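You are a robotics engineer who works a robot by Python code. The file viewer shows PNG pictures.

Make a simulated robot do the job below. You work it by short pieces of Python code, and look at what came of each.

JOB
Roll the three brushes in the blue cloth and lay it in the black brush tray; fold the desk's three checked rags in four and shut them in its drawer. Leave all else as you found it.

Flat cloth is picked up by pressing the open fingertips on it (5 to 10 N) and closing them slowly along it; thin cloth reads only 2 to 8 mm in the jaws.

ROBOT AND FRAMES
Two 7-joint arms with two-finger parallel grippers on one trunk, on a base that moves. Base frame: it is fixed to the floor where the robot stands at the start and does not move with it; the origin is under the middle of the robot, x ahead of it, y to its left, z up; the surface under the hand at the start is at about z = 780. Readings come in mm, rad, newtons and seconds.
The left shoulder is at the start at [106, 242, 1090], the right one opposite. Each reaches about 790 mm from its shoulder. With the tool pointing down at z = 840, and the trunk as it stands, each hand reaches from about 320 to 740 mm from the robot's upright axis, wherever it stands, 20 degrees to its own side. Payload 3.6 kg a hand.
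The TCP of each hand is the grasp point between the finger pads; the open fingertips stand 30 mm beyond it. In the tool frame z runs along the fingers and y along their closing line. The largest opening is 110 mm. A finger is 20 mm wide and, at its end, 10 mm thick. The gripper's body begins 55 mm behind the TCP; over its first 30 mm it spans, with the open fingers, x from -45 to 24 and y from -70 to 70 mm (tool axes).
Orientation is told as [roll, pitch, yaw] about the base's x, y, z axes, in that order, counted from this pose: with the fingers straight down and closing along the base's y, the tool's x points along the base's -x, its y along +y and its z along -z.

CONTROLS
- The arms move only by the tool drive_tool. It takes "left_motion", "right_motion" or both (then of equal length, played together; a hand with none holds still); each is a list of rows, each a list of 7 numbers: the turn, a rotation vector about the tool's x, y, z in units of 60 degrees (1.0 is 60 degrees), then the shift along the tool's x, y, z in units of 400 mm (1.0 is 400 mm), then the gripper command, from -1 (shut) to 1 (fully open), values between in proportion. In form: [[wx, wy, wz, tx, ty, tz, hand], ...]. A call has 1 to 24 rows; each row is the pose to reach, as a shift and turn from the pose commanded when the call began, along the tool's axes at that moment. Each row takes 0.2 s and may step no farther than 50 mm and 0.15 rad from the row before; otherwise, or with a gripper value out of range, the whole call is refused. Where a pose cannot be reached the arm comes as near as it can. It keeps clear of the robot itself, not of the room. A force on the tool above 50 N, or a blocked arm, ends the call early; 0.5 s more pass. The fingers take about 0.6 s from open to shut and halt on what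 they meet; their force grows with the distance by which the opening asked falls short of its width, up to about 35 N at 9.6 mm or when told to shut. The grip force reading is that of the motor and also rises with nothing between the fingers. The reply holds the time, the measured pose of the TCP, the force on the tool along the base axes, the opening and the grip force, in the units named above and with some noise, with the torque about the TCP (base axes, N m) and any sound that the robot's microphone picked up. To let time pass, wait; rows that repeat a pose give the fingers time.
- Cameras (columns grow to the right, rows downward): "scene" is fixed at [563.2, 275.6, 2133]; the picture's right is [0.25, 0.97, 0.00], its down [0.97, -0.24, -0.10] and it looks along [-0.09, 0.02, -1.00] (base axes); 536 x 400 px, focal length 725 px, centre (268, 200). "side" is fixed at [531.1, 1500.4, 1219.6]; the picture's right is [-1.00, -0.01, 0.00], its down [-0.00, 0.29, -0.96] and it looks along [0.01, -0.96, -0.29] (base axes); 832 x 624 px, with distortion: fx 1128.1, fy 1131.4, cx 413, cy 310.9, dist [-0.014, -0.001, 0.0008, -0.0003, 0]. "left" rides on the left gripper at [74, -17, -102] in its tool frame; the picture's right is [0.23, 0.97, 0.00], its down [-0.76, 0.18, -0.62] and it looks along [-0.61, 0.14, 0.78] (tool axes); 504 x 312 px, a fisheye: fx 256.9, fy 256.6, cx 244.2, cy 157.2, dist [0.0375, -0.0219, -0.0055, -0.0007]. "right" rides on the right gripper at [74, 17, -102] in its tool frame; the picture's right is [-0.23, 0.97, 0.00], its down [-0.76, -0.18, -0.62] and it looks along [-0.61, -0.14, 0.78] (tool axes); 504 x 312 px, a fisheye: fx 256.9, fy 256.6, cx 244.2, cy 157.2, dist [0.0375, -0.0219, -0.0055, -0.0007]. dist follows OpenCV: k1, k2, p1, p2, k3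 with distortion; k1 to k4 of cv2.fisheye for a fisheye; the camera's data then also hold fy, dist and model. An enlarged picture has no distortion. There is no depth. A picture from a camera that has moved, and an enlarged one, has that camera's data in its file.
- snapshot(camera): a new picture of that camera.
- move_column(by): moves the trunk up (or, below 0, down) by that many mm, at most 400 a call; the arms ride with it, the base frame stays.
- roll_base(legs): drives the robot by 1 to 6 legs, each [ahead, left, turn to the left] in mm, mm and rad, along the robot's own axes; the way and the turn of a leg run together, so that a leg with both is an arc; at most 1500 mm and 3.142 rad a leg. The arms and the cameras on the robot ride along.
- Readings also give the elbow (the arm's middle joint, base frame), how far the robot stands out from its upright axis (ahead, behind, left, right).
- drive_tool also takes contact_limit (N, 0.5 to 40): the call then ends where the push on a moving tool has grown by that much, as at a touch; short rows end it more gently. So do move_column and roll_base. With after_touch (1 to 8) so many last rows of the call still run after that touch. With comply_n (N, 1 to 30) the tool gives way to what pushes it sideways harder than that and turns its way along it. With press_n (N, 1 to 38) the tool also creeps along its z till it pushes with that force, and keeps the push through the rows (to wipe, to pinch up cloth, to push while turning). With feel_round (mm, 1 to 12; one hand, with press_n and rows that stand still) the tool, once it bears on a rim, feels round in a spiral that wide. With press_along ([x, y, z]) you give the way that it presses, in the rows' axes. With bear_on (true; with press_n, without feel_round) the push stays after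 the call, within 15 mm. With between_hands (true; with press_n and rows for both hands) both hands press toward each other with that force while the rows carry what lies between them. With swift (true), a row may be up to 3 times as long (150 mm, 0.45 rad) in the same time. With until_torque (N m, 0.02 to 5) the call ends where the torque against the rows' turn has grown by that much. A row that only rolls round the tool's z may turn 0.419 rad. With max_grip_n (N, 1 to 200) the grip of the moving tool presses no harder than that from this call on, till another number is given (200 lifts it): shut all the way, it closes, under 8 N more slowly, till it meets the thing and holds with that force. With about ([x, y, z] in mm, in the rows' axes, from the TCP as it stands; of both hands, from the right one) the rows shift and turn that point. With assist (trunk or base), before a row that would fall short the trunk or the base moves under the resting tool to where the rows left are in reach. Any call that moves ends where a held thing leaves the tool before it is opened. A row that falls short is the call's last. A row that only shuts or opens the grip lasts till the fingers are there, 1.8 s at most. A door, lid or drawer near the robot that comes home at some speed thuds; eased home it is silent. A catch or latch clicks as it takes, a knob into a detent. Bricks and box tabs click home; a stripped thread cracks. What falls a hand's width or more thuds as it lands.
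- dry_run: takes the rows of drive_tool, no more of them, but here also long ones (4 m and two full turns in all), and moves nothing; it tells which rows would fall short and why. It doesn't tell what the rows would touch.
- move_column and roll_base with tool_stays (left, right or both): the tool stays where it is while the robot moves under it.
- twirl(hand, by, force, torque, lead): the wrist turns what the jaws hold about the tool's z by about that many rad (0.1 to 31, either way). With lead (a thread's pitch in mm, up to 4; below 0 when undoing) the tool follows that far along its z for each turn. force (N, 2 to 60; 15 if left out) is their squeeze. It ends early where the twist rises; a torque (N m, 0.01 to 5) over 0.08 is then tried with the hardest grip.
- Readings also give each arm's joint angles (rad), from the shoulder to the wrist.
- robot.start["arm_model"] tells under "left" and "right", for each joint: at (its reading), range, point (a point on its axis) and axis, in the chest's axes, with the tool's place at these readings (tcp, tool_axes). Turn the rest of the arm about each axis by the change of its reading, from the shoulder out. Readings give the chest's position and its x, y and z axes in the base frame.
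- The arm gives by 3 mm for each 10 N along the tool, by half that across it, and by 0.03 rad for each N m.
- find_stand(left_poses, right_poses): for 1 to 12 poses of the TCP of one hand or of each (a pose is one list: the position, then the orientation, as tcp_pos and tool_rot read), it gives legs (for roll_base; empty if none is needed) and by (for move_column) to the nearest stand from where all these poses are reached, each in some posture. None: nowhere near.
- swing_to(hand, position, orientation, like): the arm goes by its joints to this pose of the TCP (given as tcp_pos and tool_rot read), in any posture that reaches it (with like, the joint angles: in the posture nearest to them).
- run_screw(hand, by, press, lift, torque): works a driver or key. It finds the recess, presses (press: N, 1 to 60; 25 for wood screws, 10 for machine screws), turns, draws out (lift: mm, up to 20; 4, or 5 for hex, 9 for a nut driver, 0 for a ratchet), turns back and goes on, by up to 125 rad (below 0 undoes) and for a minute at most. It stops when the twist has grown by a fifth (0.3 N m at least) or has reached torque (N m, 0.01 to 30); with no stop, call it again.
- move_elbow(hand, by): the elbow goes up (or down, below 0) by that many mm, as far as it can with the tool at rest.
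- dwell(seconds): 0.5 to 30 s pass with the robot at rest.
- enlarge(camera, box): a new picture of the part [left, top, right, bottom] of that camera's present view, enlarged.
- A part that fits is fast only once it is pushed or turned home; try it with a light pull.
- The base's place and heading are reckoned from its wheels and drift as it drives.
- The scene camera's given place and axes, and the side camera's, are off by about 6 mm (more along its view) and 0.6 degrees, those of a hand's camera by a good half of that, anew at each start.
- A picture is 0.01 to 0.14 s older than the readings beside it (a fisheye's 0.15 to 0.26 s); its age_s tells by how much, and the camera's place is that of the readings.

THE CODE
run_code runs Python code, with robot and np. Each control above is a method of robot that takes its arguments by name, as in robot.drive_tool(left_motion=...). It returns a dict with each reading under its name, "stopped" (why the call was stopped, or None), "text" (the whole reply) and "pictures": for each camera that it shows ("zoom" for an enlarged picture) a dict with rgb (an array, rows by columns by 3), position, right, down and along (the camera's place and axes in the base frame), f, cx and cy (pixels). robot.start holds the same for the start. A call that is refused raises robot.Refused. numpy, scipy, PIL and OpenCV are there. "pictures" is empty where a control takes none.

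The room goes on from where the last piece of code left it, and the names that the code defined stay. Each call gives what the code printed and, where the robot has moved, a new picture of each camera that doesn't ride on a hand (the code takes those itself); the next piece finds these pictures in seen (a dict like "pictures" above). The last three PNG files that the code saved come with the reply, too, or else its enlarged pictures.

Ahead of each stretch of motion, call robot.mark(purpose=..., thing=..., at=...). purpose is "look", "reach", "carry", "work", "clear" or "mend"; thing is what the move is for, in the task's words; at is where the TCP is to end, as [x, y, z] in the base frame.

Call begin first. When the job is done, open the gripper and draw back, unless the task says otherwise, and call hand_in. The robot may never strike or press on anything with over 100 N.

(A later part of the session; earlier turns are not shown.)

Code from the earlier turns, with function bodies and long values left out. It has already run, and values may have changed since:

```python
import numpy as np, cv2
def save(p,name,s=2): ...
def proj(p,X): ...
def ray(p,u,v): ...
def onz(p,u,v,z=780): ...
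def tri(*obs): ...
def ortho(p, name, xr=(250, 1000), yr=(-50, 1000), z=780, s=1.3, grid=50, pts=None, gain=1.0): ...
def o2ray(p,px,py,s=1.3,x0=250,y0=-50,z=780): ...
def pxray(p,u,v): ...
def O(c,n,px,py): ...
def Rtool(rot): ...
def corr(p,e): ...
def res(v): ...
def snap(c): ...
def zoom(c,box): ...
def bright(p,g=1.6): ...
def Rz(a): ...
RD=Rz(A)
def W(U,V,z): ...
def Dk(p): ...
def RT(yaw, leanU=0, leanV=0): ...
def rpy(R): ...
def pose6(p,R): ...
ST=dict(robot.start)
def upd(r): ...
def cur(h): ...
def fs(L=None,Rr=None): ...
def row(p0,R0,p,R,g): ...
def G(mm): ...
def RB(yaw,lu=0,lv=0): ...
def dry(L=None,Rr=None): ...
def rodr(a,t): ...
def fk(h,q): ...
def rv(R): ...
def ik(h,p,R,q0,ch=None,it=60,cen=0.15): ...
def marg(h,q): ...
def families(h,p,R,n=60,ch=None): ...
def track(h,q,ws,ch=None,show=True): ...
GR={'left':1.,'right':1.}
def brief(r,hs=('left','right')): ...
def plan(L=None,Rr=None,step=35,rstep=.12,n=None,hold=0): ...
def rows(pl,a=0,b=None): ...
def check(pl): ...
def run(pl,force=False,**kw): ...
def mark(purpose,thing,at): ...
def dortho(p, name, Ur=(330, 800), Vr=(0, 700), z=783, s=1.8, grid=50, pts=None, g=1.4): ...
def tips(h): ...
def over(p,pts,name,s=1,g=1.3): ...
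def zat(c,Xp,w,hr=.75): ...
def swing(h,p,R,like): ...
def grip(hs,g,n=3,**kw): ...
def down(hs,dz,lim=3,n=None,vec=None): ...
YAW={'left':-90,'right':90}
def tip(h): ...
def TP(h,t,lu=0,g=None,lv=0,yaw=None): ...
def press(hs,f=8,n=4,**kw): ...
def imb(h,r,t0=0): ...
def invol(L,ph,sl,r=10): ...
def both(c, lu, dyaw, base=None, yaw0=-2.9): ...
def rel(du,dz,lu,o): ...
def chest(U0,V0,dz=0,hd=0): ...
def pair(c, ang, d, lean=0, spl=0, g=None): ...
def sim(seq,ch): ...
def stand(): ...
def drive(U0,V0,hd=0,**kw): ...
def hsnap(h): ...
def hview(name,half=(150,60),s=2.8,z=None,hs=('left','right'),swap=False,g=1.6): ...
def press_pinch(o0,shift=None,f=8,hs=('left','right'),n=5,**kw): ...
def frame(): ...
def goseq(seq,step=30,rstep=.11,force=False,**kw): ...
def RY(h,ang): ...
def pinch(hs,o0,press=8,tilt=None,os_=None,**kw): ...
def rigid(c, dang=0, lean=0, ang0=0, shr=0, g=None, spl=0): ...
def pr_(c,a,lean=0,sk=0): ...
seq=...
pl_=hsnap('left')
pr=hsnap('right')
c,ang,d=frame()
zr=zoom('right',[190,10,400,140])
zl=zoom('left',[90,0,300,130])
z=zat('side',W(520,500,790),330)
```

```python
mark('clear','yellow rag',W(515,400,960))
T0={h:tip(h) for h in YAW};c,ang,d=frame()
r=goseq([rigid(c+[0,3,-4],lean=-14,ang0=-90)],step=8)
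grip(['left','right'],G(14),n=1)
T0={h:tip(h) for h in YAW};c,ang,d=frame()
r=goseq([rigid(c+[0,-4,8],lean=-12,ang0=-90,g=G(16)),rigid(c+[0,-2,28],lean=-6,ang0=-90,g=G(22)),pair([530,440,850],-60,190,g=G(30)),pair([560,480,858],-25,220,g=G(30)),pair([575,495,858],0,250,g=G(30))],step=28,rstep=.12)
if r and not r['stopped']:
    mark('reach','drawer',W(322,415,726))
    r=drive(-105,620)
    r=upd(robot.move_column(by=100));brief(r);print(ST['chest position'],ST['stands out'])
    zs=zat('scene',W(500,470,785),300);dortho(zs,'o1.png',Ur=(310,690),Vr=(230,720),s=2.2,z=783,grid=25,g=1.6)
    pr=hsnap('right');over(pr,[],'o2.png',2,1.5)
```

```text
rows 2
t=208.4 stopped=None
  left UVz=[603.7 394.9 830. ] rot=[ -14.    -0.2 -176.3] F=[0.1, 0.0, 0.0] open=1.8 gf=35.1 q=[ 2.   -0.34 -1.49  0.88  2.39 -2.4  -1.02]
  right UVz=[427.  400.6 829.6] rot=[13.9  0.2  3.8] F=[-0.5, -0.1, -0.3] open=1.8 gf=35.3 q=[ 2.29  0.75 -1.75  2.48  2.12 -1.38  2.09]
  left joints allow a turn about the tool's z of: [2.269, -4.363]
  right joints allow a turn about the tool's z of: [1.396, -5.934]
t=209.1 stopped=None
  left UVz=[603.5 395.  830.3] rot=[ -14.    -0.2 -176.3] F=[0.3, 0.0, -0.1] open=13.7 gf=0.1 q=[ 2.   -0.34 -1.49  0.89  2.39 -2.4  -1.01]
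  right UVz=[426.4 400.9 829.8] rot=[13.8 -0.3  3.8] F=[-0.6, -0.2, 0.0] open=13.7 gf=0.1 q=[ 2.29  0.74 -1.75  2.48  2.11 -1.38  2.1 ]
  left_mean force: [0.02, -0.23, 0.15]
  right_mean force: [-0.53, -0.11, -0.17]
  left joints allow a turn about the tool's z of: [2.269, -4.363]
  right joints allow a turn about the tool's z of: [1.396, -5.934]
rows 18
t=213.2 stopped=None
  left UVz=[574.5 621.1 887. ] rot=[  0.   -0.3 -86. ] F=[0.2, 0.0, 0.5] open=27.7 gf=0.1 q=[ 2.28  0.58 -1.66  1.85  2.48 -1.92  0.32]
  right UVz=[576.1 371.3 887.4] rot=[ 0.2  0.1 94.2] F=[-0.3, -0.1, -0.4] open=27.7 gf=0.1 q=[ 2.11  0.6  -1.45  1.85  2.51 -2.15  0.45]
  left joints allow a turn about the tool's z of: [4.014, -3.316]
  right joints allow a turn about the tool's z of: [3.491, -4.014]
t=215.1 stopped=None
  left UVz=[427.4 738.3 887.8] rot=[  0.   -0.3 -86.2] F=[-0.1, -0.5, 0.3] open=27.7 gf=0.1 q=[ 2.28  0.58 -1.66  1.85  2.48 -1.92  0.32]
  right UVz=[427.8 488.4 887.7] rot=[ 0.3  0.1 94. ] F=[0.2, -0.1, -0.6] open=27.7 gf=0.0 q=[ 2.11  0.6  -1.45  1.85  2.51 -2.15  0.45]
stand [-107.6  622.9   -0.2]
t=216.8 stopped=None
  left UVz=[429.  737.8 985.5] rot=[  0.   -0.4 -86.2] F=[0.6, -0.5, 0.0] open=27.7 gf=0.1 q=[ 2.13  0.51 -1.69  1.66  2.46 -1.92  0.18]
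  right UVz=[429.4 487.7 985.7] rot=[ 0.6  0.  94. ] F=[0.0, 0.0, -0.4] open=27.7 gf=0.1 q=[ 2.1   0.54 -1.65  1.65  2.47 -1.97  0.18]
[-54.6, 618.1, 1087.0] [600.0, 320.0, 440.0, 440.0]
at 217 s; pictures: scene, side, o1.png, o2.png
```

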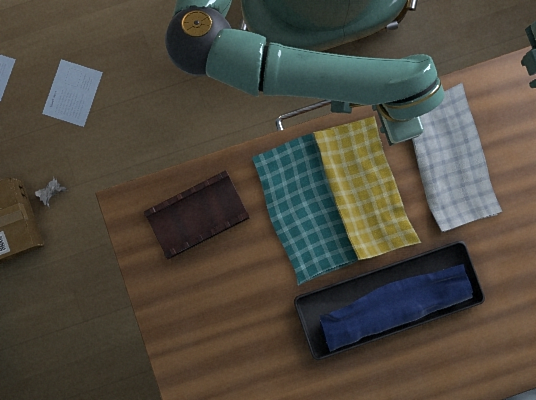

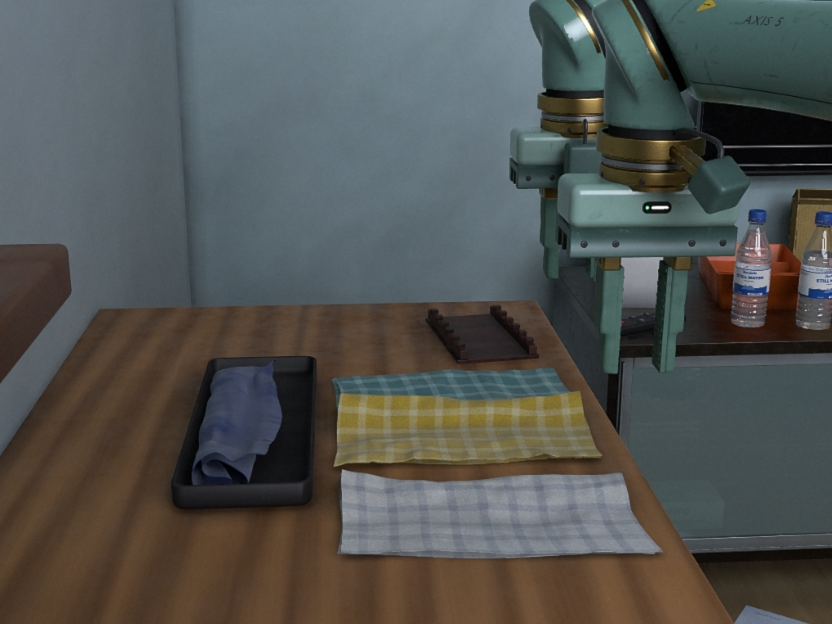

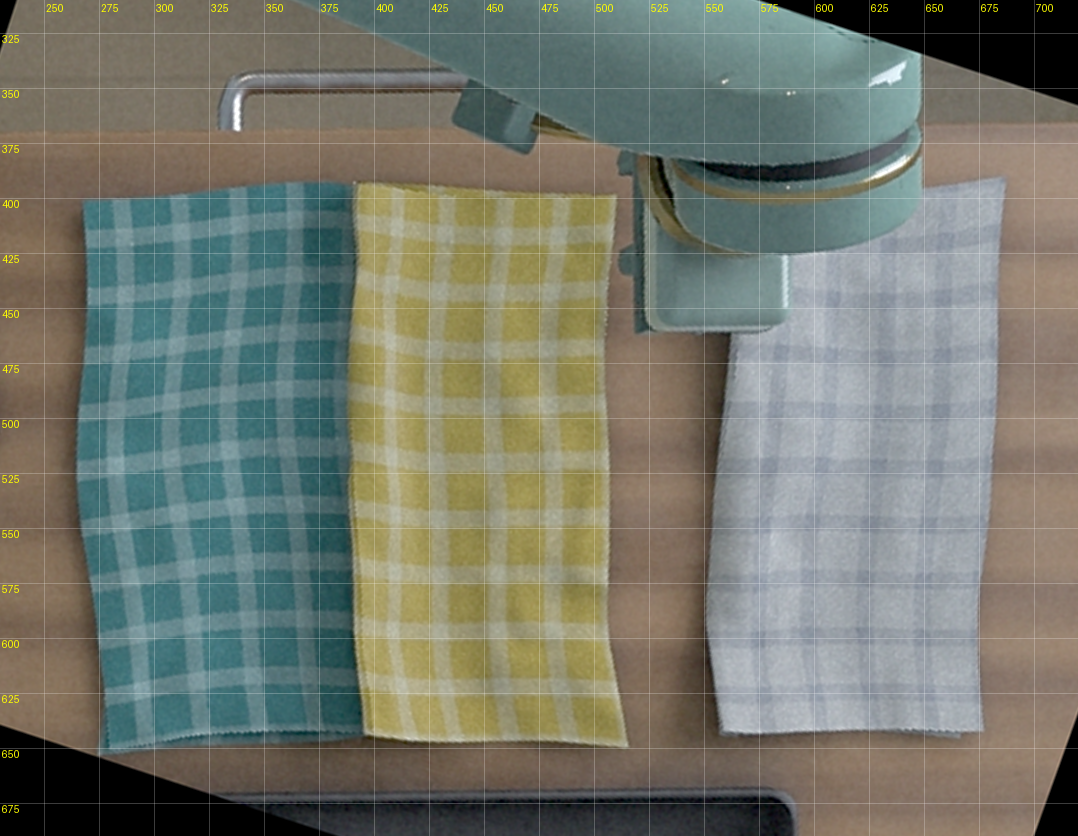

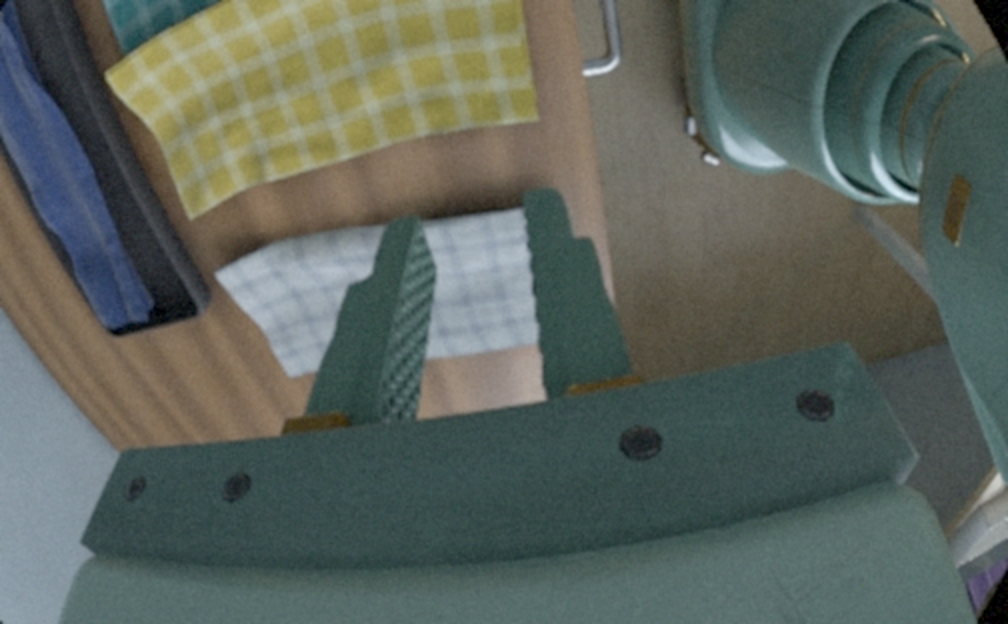

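```python
def chnow(): return np.array(ST['chest position']),np.array(ST['chest axes']).T
ws=[TP('right',[300,420,790],15)[:2],TP('right',[335,420,700],15)[:2],TP('right',[270,420,700],8)[:2],TP('right',[200,420,700],-4)[:2],TP('right',[122,420,700],-14)[:2]]
track('right',np.array(ST['right_joint angles']),[cur('right')]+ws,chnow())
print(check(plan(Rr=[(p,R,None) for p,R in ws])))
r=run(plan(Rr=[TP('right',[345,445,880],8,G(32)),TP('right',[312,420,790],15,G(32)),TP('right',[318,420,762],15,G(32))]))
pr=hsnap('right');over(pr,[],'o2.png',2,1.5)
zs=zat('scene',W(340,420,750),200);over(zs,tips('right'),'z1.png',1.6,1.6)
```

```text
[395. 516. 986.] [ 2.08  0.54 -1.62  1.65  2.47 -2.01  0.21] err 0.0 elbow [ 262.  261. 1151.]
    [263. 439. 819.] [ 1.58  0.97 -1.65  2.47  1.56 -1.8   0.51] err 0.0 elbow [ 187.  149. 1031.]
    [298. 441. 729.] [ 1.2   0.9  -1.49  2.2   1.27 -1.68  0.29] err 0.0 elbow [170. 163. 958.]
    [237. 437. 730.] [ 1.12  0.94 -1.47  2.34  1.37 -1.8   0.39] err 0.0 elbow [154. 153. 951.]
    [173. 433. 730.] [ 1.13  0.96 -1.53  2.41  1.56 -1.84  0.46] err 0.0 elbow [150. 149. 954.]
    [100. 428. 729.] [ 1.07  0.98 -1.59  2.49  1.63 -1.86  0.55] err 6.0 elbow [136. 143. 946.]
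every row is in reach
t=219.4 stopped=None
  right UVz=[309.2 419.9 792.2] rot=[-15.2   0.1  93.8] F=[-0.4, 0.1, -0.4] open=31.0 gf=0.0 q=[ 1.64  0.94 -1.81  2.37  1.44 -1.64  0.45]
  right joints allow a turn about the tool's z of: [2.443, -3.491]
at 219 s; pictures: scene, side, o2.png, z1.png
```

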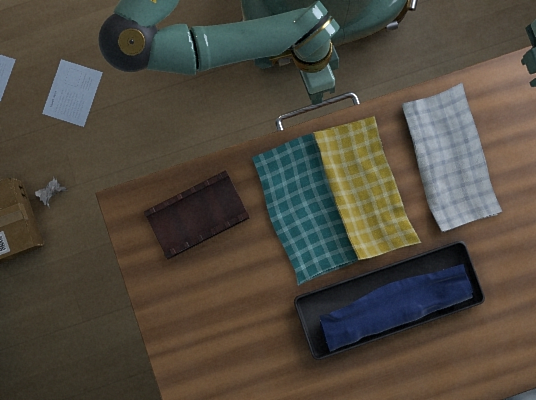

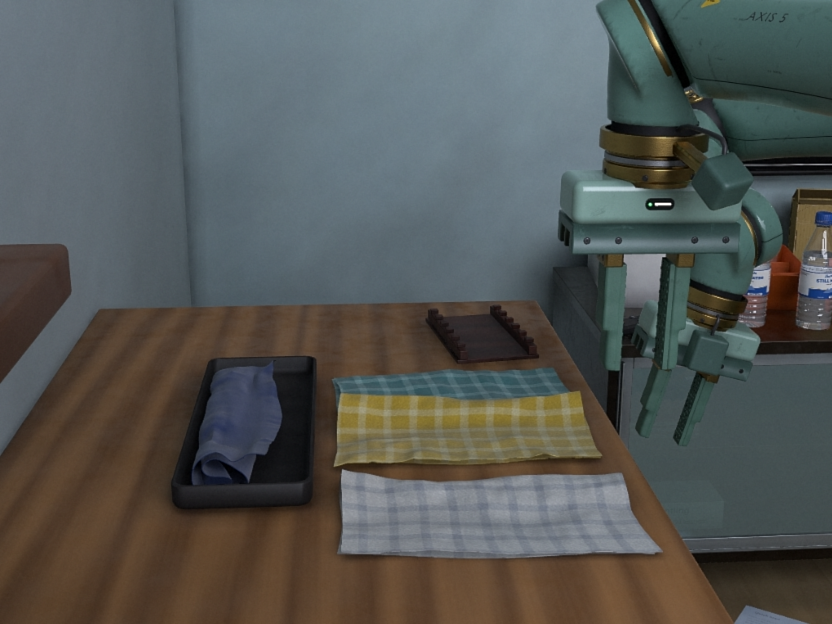

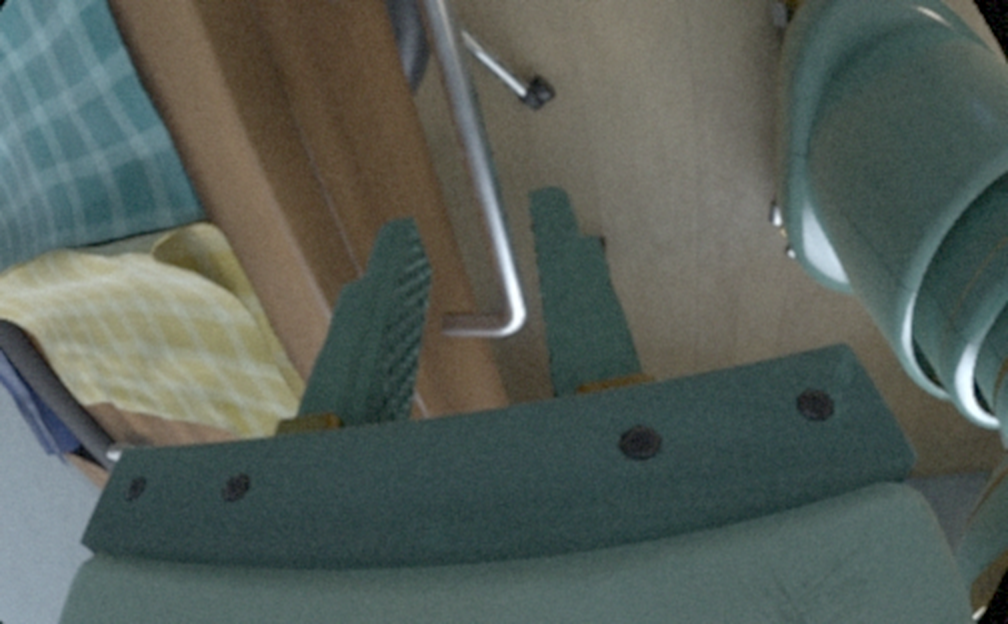

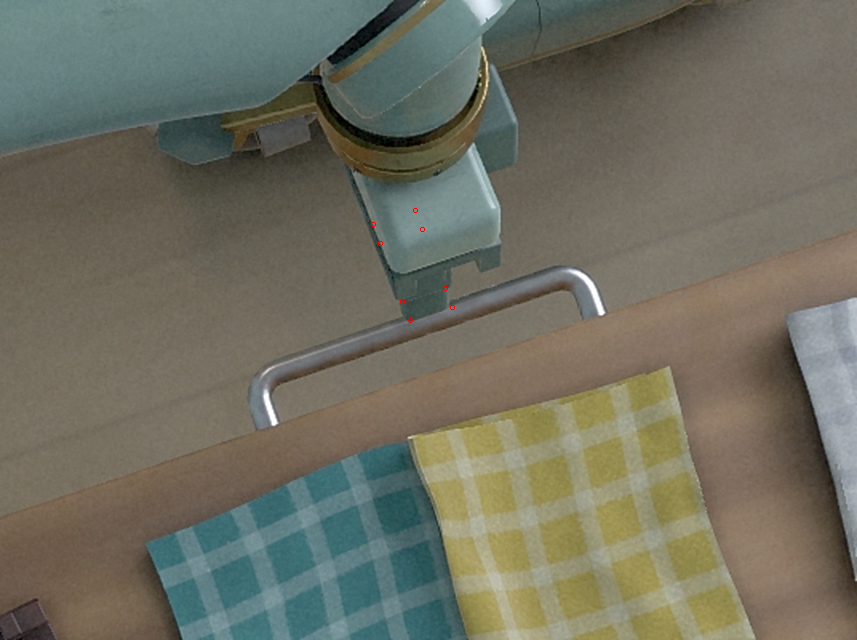

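```python
Xh,e=tri((pr,516/2-.25,323/2-.25),(zs,576/1.6,276/1.6));print(Dk(Xh).round(1),e)
for z in(690,700,710,720): print(z,'hand',Dk(onz(pr,484/2,180/2,z)).round(1),'scene',Dk(onz(zs,420/1.6,326/1.6,z)).round(1))
c_=Dk(pr['position'])
for nm,(u,v) in dict(post=(444,324),bottom=(455,250),top=(325,190),deskunder=(295,200),desktop=(255,190)).items():
    d_=RD.T@ray(pr,u/2,v/2);print(nm,[(c_+d_*(U-c_[0])/d_[0]).round(0) for U in(367,372,377)])
```

```text
[334.2 498.2 712.8] [2.109833571971303, 2.1098335719713996]
690 hand [339.4 436.7 690. ] scene [331.5 423.8 690. ]
700 hand [335.7 432.1 700. ] scene [333.2 422.6 700. ]
710 hand [331.9 427.5 710. ] scene [335.  421.3 710. ]
720 hand [328.2 422.9 720. ] scene [336.8 420.  720. ]
post [array([367., 497., 717.]), array([372., 504., 709.]), array([377., 512., 701.])]
bottom [array([367., 478., 682.]), array([372., 484., 672.]), array([377., 491., 662.])]
top [array([367., 401., 760.]), array([372., 404., 754.]), array([377., 407., 747.])]
deskunder [array([367., 396., 775.]), array([372., 399., 769.]), array([377., 401., 764.])]
desktop [array([367., 385., 788.]), array([372., 387., 783.]), array([377., 389., 778.])]
at 219 s; pictures: none, as the robot has not moved
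```

```python
def BP(h,U,V,z,lu,g=None,dep=13):
    R=RT(YAW[h],lu);return (W(U,V,z)+(dep-30)*R[:,2],R,g)
r=run(plan(Rr=[BP('right',325.5,420,738,15,G(30)),BP('right',332.5,420,711,15,G(30))],step=14))
pr=hsnap('right');over(pr,[],'o2.png',1.5,1.5)
if r and not r['stopped'] and abs(r['right_wrist_force'][2])<3:
    r=grip(['right'],-1,n=1,max_grip_n=15)
    if r['right_finger_force']<6: r=upd(robot.dwell(seconds=.5));brief(r,['right'])
    if 6<r['right_opening']<13:
        mark('work','drawer',W(130,420,728))
        pl=plan(Rr=[BP('right',315,420,711,15),BP('right',265,420,711,8),BP('right',200,420,711,-4),BP('right',128,420,711,-14)],step=16,rstep=.06);print(len(pl['right']))
        r=run(pl)
        pr=hsnap('right');over(pr,[],'o3.png',1.5,1.5)
        dortho(snap('scene'),'o1.png',Ur=(100,420),Vr=(50,800),s=1.6,z=750,grid=25,g=1.7)
```

```text
t=221.1 stopped=None
  right UVz=[328.4 419.9 727.9] rot=[-15.1   0.2  93.7] F=[-0.1, -0.2, -0.1] open=31.0 gf=0.0 q=[ 1.49  0.88 -1.83  2.2   1.24 -1.51  0.36]
  right joints allow a turn about the tool's z of: [2.793, -3.491]
t=222.5 stopped=None
  right UVz=[328.8 420.3 727.6] rot=[-14.9   0.2  94.2] F=[-2.2, -0.1, -0.1] open=11.9 gf=14.6 q=[ 1.49  0.88 -1.83  2.19  1.25 -1.5   0.34]
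  left_mean force: [0.0, -0.34, 0.0]
  right_mean force: [-0.76, -0.11, -0.1]
  right joints allow a turn about the tool's z of: [2.793, -3.491]
16
t=226.1 stopped=None
  right UVz=[138.6 419.8 728.6] rot=[12.3  0.1 94.2] F=[12.4, -2.4, 3.7] open=11.9 gf=14.9 q=[ 1.41  0.94 -1.95  2.5   1.54 -1.62  0.54]
  right joints allow a turn about the tool's z of: [2.443, -3.491]
at 226 s; pictures: scene, side, o2.png, o3.png, o1.png
```

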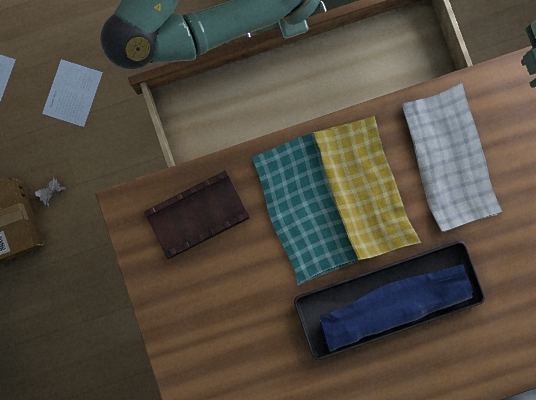

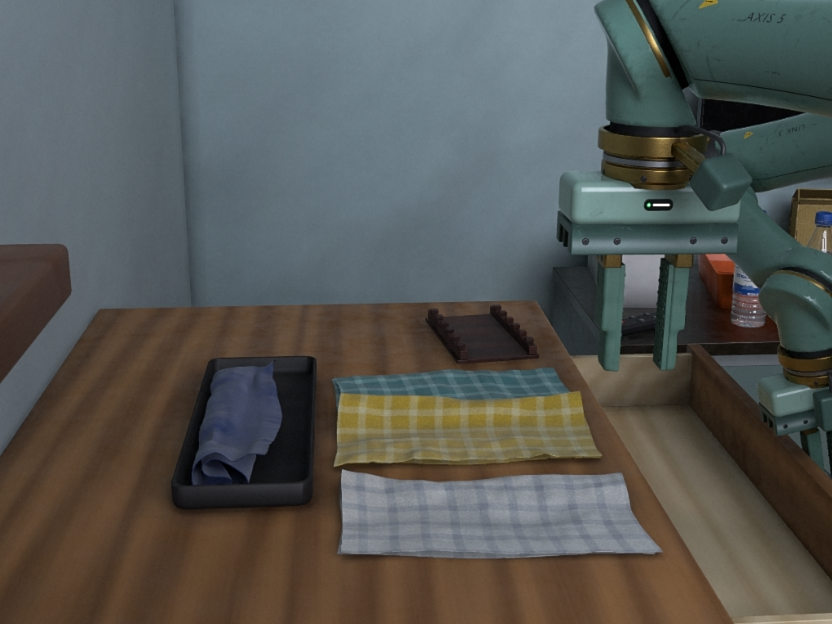

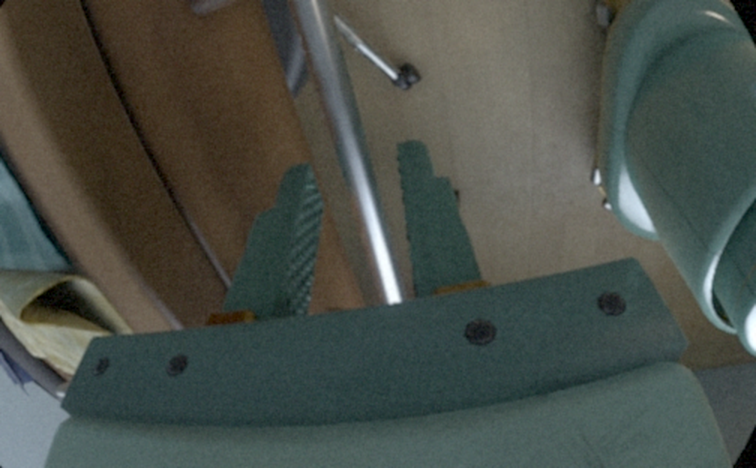

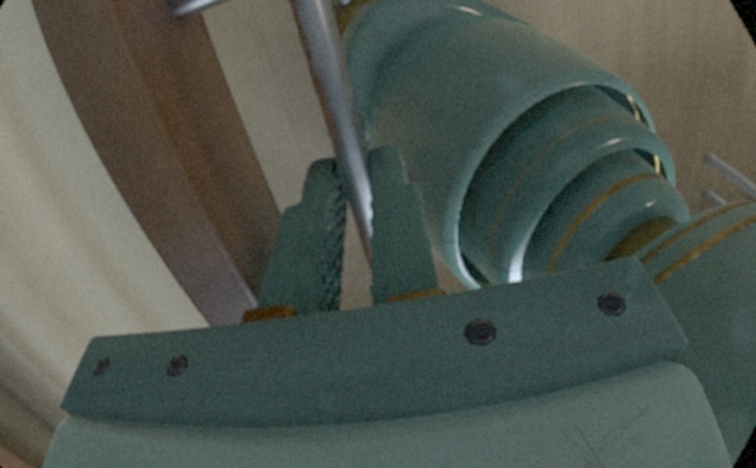

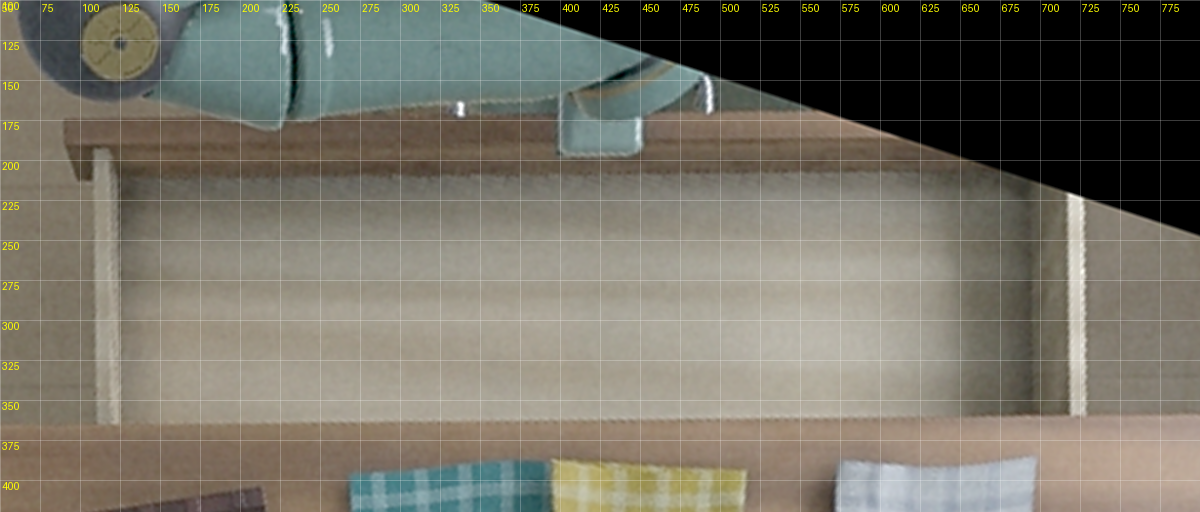

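```python
mark('clear','drawer',W(160,430,830))
p,R=cur('right')
r=upd(robot.drive_tool(right_motion=[row(p,R,p+W(1.5,0,0),R,G(27))]*2,max_grip_n=200));GR['right']=G(27);brief(r,['right'])
p,R=cur('right');pL,RL=cur('left')
SP=13
def hov(c,d,g=G(36),spl=SP): return pair(c,0,d,0,spl,g)
e1=hov([500,617,850],110);e2=hov([515,617,803],82)
L=[(pL,RL,None),(pL+W(5,-5,-10),RL,None),(pL+W(30,-30,-50),RT(-90,0,-6),G(36)),e1['left'],e2['left']]
Rr=[(p-35*R[:,2],R,None),TP('right',[175,432,810],-8),TP('right',[340,495,865],0,G(36),lv=6),e1['right'],e2['right']]
mark('reach','white rag',W(515,617,815))
pl=plan(L,Rr,step=32);print(len(pl['left']),check(pl))
r=run(pl)
if r:
    print(Dk(ST['left_elbow']),Dk(ST['right_elbow']),{h:tip(h).round(1) for h in YAW})
    hview('o1.png',half=(150,75),s=3.0,z=784)
    dortho(snap('scene'),'o2.png',Ur=(100,420),Vr=(50,800),s=1.6,z=750,grid=25,g=1.7)
```

```text
t=226.8 stopped=None
  right UVz=[133.5 420.4 727. ] rot=[13.7 -0.4 93.7] F=[-0.3, 0.1, -0.5] open=27.0 gf=0.0 q=[ 1.4   0.95 -1.95  2.49  1.55 -1.61  0.52]
  right joints allow a turn about the tool's z of: [2.443, -3.491]
20 right hand would fall short: row 2, 3, 4, 5, 6, 7 (row 2: joint 4 at its end (1 is at the shoulder); short by 20.0 mm and 0.0 rad; another posture of the arm reaches the last pose; with assist the robot looks for a place from which the rows are in reach)
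NOT RUN: right hand would fall short: row 2, 3, 4, 5, 6, 7 (row 2: joint 4 at its end (1 is at the shoulder); short by 20.0 mm and 0.0 rad; another posture of the arm reaches the last pose; with assist the robot looks for a place from which the rows are in reach)
at 227 s; pictures: scene, side
```

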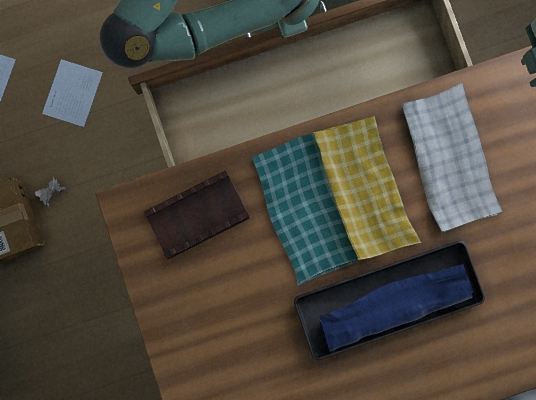

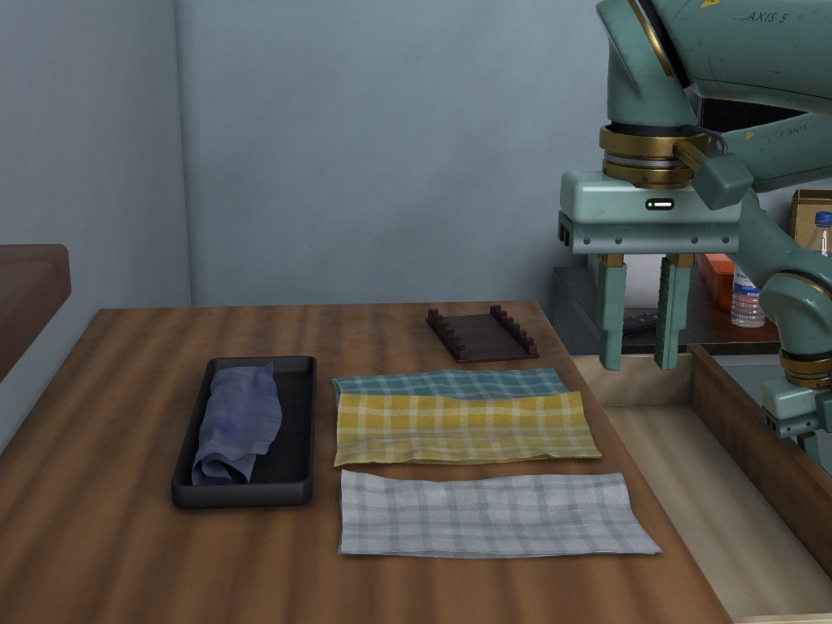

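```python
print(tip('right'))
Rr=[TP('right',[128,423,722],-20),TP('right',[127,428,745],-26),TP('right',[135,436,775],-30),TP('right',[195,455,812],-20),TP('right',[350,500,865],0,G(36),lv=6),e1['right'],e2['right']]
L=[(pL,RL,None),(pL,RL,None),(pL,RL,None),(pL+W(5,-5,-10),RL,None),(pL+W(30,-30,-50),RT(-90,0,-6),G(36)),e1['left'],e2['left']]
pl=plan(L,Rr,step=32);print(len(pl['left']),check(pl))
r=run(pl)
if r:
    print(Dk(ST['left_elbow']),Dk(ST['right_elbow']),{h:tip(h).round(1) for h in YAW})
    hview('o1.png',half=(150,75),s=3.0,z=784)
    dortho(snap('scene'),'o2.png',Ur=(100,420),Vr=(50,800),s=1.6,z=750,grid=25,g=1.7)
```

```text
[126.401 420.625 697.853]
21 every row is in reach
t=231.4 stopped=None
  left UVz=[514.5 665.  831.8] rot=[ -0.1 -12.7 -86.1] F=[0.0, -0.1, -0.3] open=33.8 gf=0.1 q=[ 1.69  0.26 -1.56  1.15  2.08 -1.58 -0.23]
  right UVz=[515.7 570.1 830.4] rot=[  0.2 -12.7  94.1] F=[-0.3, 0.0, -0.1] open=36.7 gf=0.1 q=[ 1.66  0.25 -1.51  1.13  2.05 -1.62 -0.24]
  left joints allow a turn about the tool's z of: [2.793, -3.665]
  right joints allow a turn about the tool's z of: [3.665, -2.793]
[ 312.911  912.831 1043.1  ] [ 308.939  326.744 1034.1  ] {'left': array([514.5, 658.4, 802.5]), 'right': array([515.6, 576.8, 801.1])}
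at 231 s; pictures: scene, side, o1.png, o2.png
```

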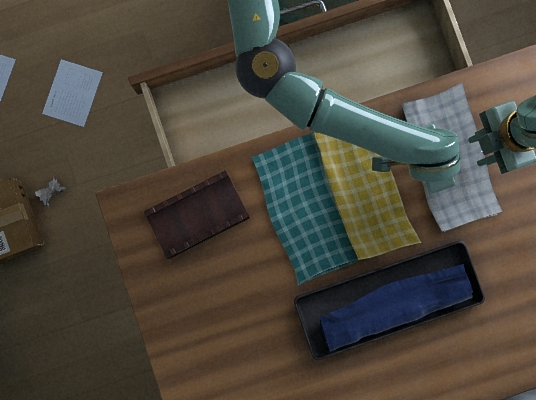

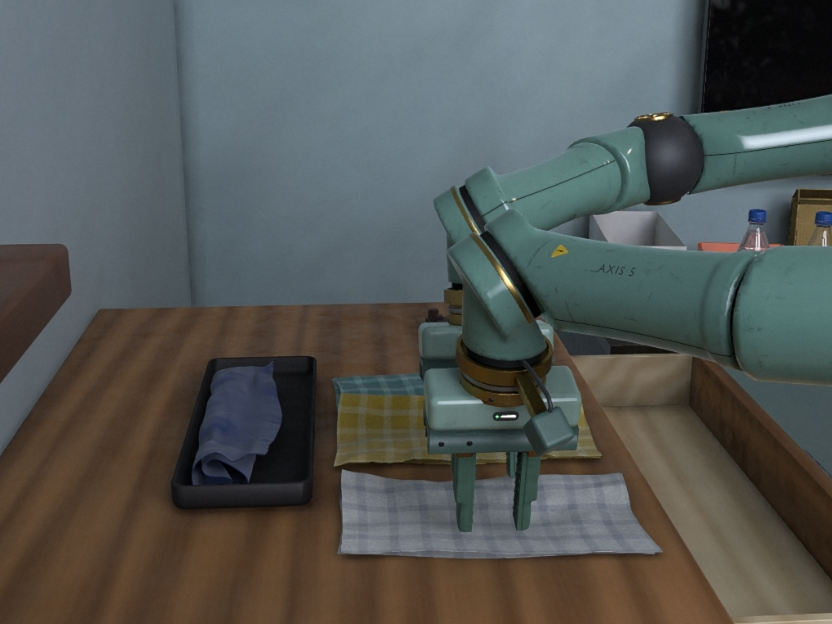

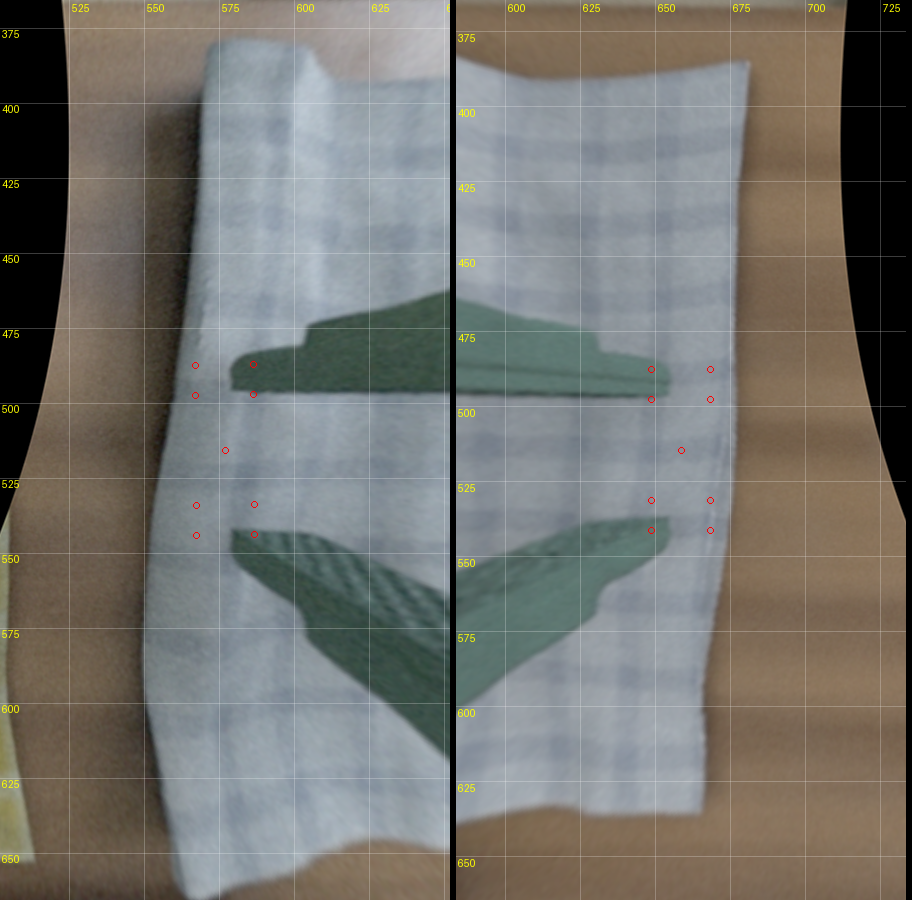

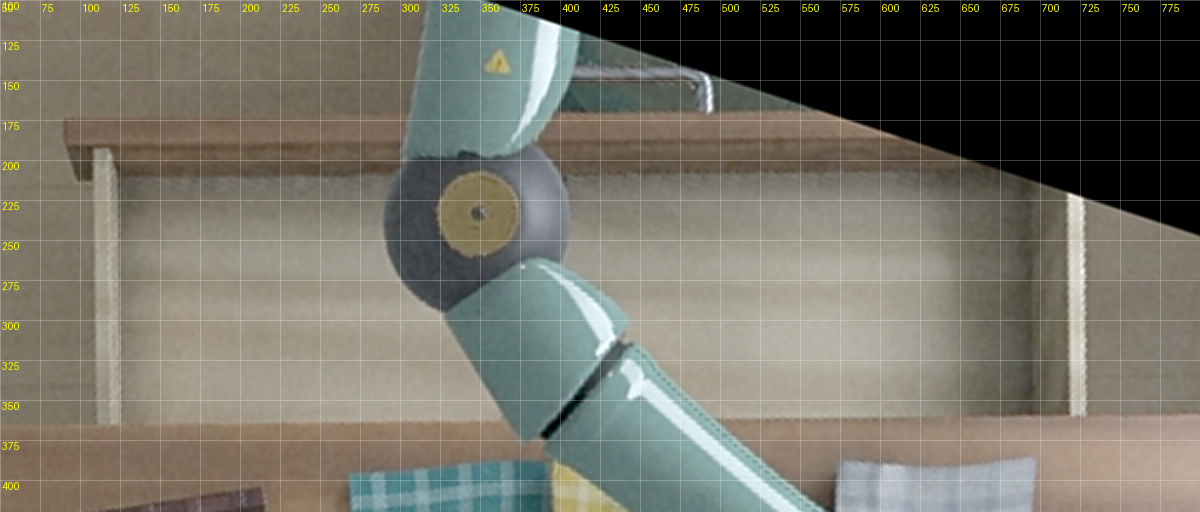

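```python
def SPp(h,t,lu=0,g=None,spl=None):
    o=pair(t,0,0,lu,SP if spl is None else spl,g);return o[h]
r=run(plan([SPp('left',[512.5,655,790])],[SPp('right',[518.3,575,790])],step=8))
mark('work','white rag',W(515,615,814))
r=press_pinch(36,f=9)
print({h:tip(h).round(1) for h in YAW})
hview('o1.png',half=(150,75),s=3.0,z=784)
zl=zoom('left',[170,20,320,150]);over(zl,[],'z2.png',1.1,1.6);zr=zoom('right',[160,20,310,150]);over(zr,[],'z3.png',1.1,1.6)
```

```text
t=232.6 stopped=None
  left UVz=[512.8 662.4 818.9] rot=[ -0.1 -12.7 -86.1] F=[0.0, -0.3, 0.3] open=33.8 gf=0.0 q=[ 1.67  0.26 -1.57  1.15  2.05 -1.56 -0.24]
  right UVz=[518.3 568.5 819.2] rot=[  0.1 -13.2  93.7] F=[-0.2, 0.1, -0.2] open=36.0 gf=0.1 q=[ 1.64  0.25 -1.5   1.12  2.03 -1.6  -0.26]
  left joints allow a turn about the tool's z of: [2.793, -3.665]
  right joints allow a turn about the tool's z of: [3.665, -2.793]
t=234.2 stopped=None
  left UVz=[512.6 660.2 813.7] rot=[ -0.1 -13.  -86.1] F=[-0.1, 1.3, 10.3] open=33.1 gf=1.0 q=[ 1.66  0.24 -1.56  1.13  2.04 -1.54 -0.25]
  right UVz=[518.2 570.4 813.3] rot=[  0.  -13.   93.7] F=[0.4, -2.1, 9.5] open=35.6 gf=0.1 q=[ 1.62  0.24 -1.5   1.1   2.01 -1.59 -0.27]
  left_mean force: [0.42, 0.76, 6.52]
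  right_mean force: [0.23, -1.23, 5.79]
  left joints allow a turn about the tool's z of: [2.793, -3.665]
  right joints allow a turn about the tool's z of: [3.665, -2.793]
tilt {'left': 0.0034806192014481784, 'right': -0.0028831275126179534}
t=241.6 stopped=None
  left UVz=[511.7 659.4 813.7] rot=[ -0.1 -13.3 -86.3] F=[-0.7, -1.7, 8.9] open=1.8 gf=35.2 q=[ 1.66  0.25 -1.56  1.13  2.04 -1.54 -0.26]
  right UVz=[517.9 570.9 813.4] rot=[ -0.3 -13.2  93.7] F=[-0.8, -0.9, 9.0] open=1.8 gf=35.0 q=[ 1.62  0.24 -1.5   1.1   2.01 -1.58 -0.27]
  left_mean force: [-0.38, -0.33, 9.25]
  right_mean force: [-0.05, -0.59, 8.98]
  left joints allow a turn about the tool's z of: [2.793, -3.665]
  right joints allow a turn about the tool's z of: [3.665, -2.793]
{'left': array([511.7, 652.5, 784.5]), 'right': array([518.1, 577.7, 784.2])}
at 242 s; pictures: scene, side, o1.png, z2.png, z3.png
```

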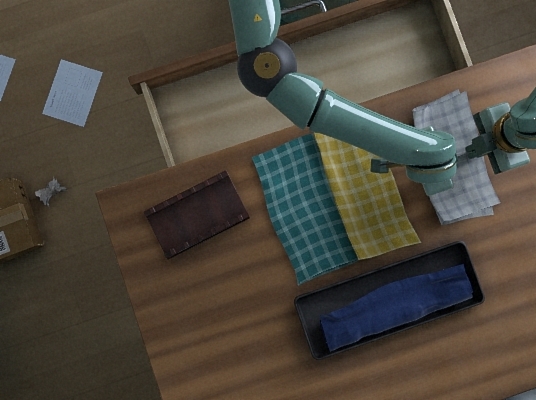

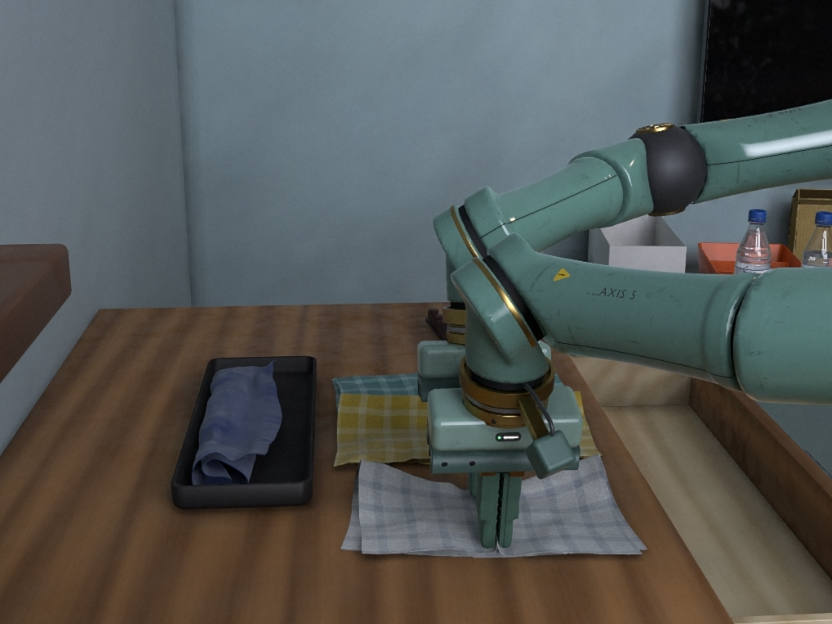

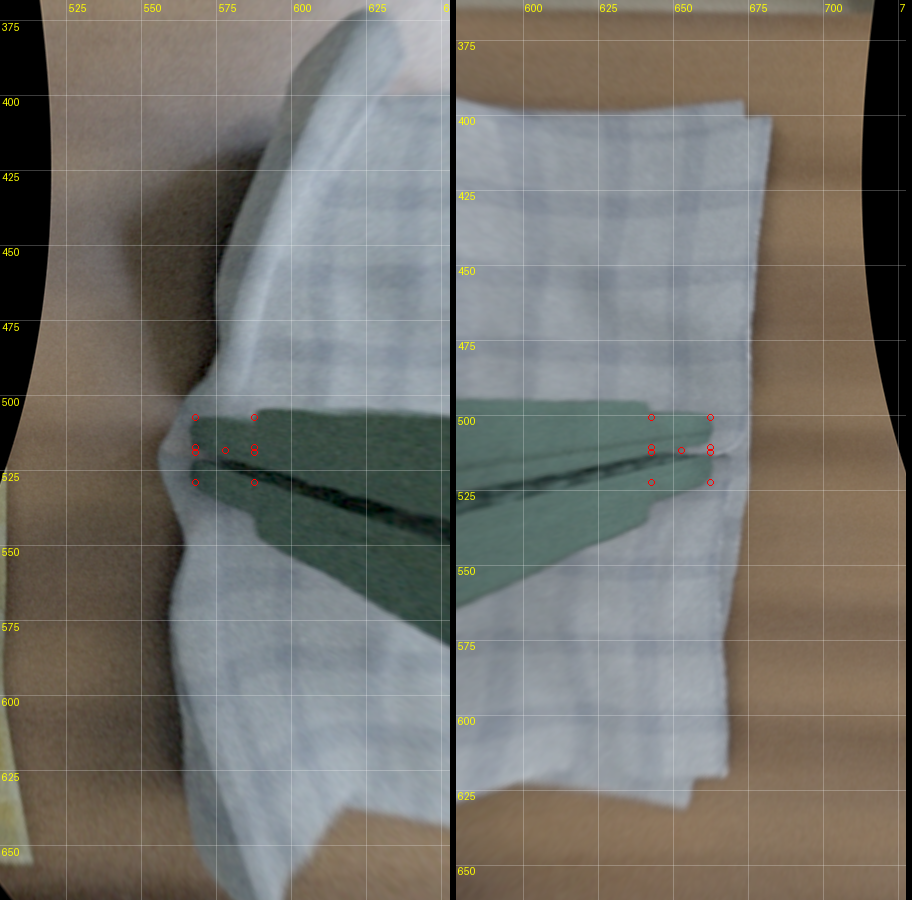

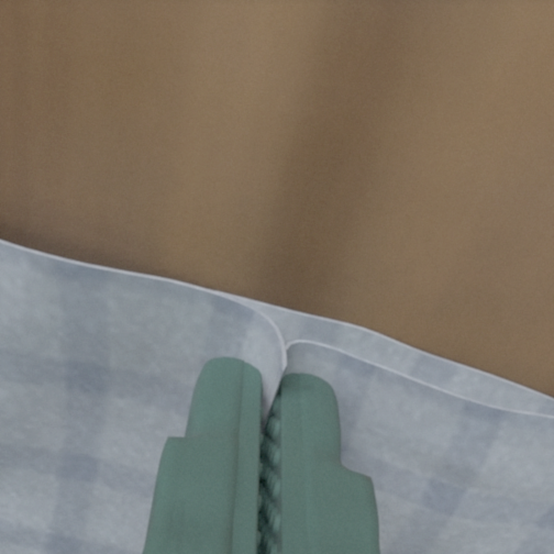

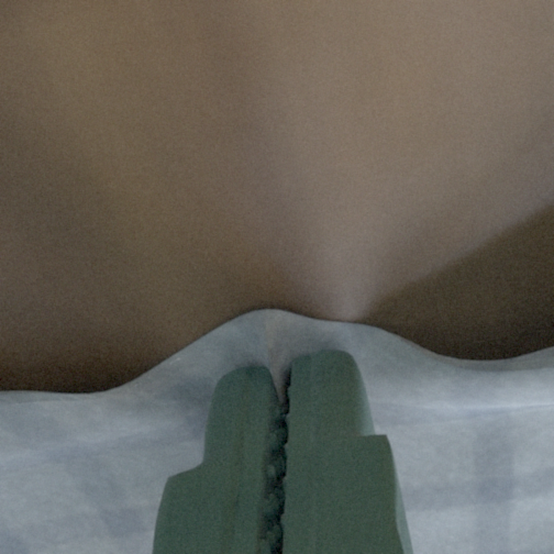

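```python
z=zat('side',W(518,640,790),130);over(z,[],'z1.png',1.2,1.5)
z=zat('side',W(518,620,790),340);over(z,[],'z2.png',1.3,1.4)
zs=zat('scene',W(520,600,785),170);dortho(zs,'o1.png',Ur=(370,670),Vr=(500,720),s=3,z=783,grid=25,g=1.5)
```

```text
at 242 s; pictures: z1.png, z2.png, o1.png
```

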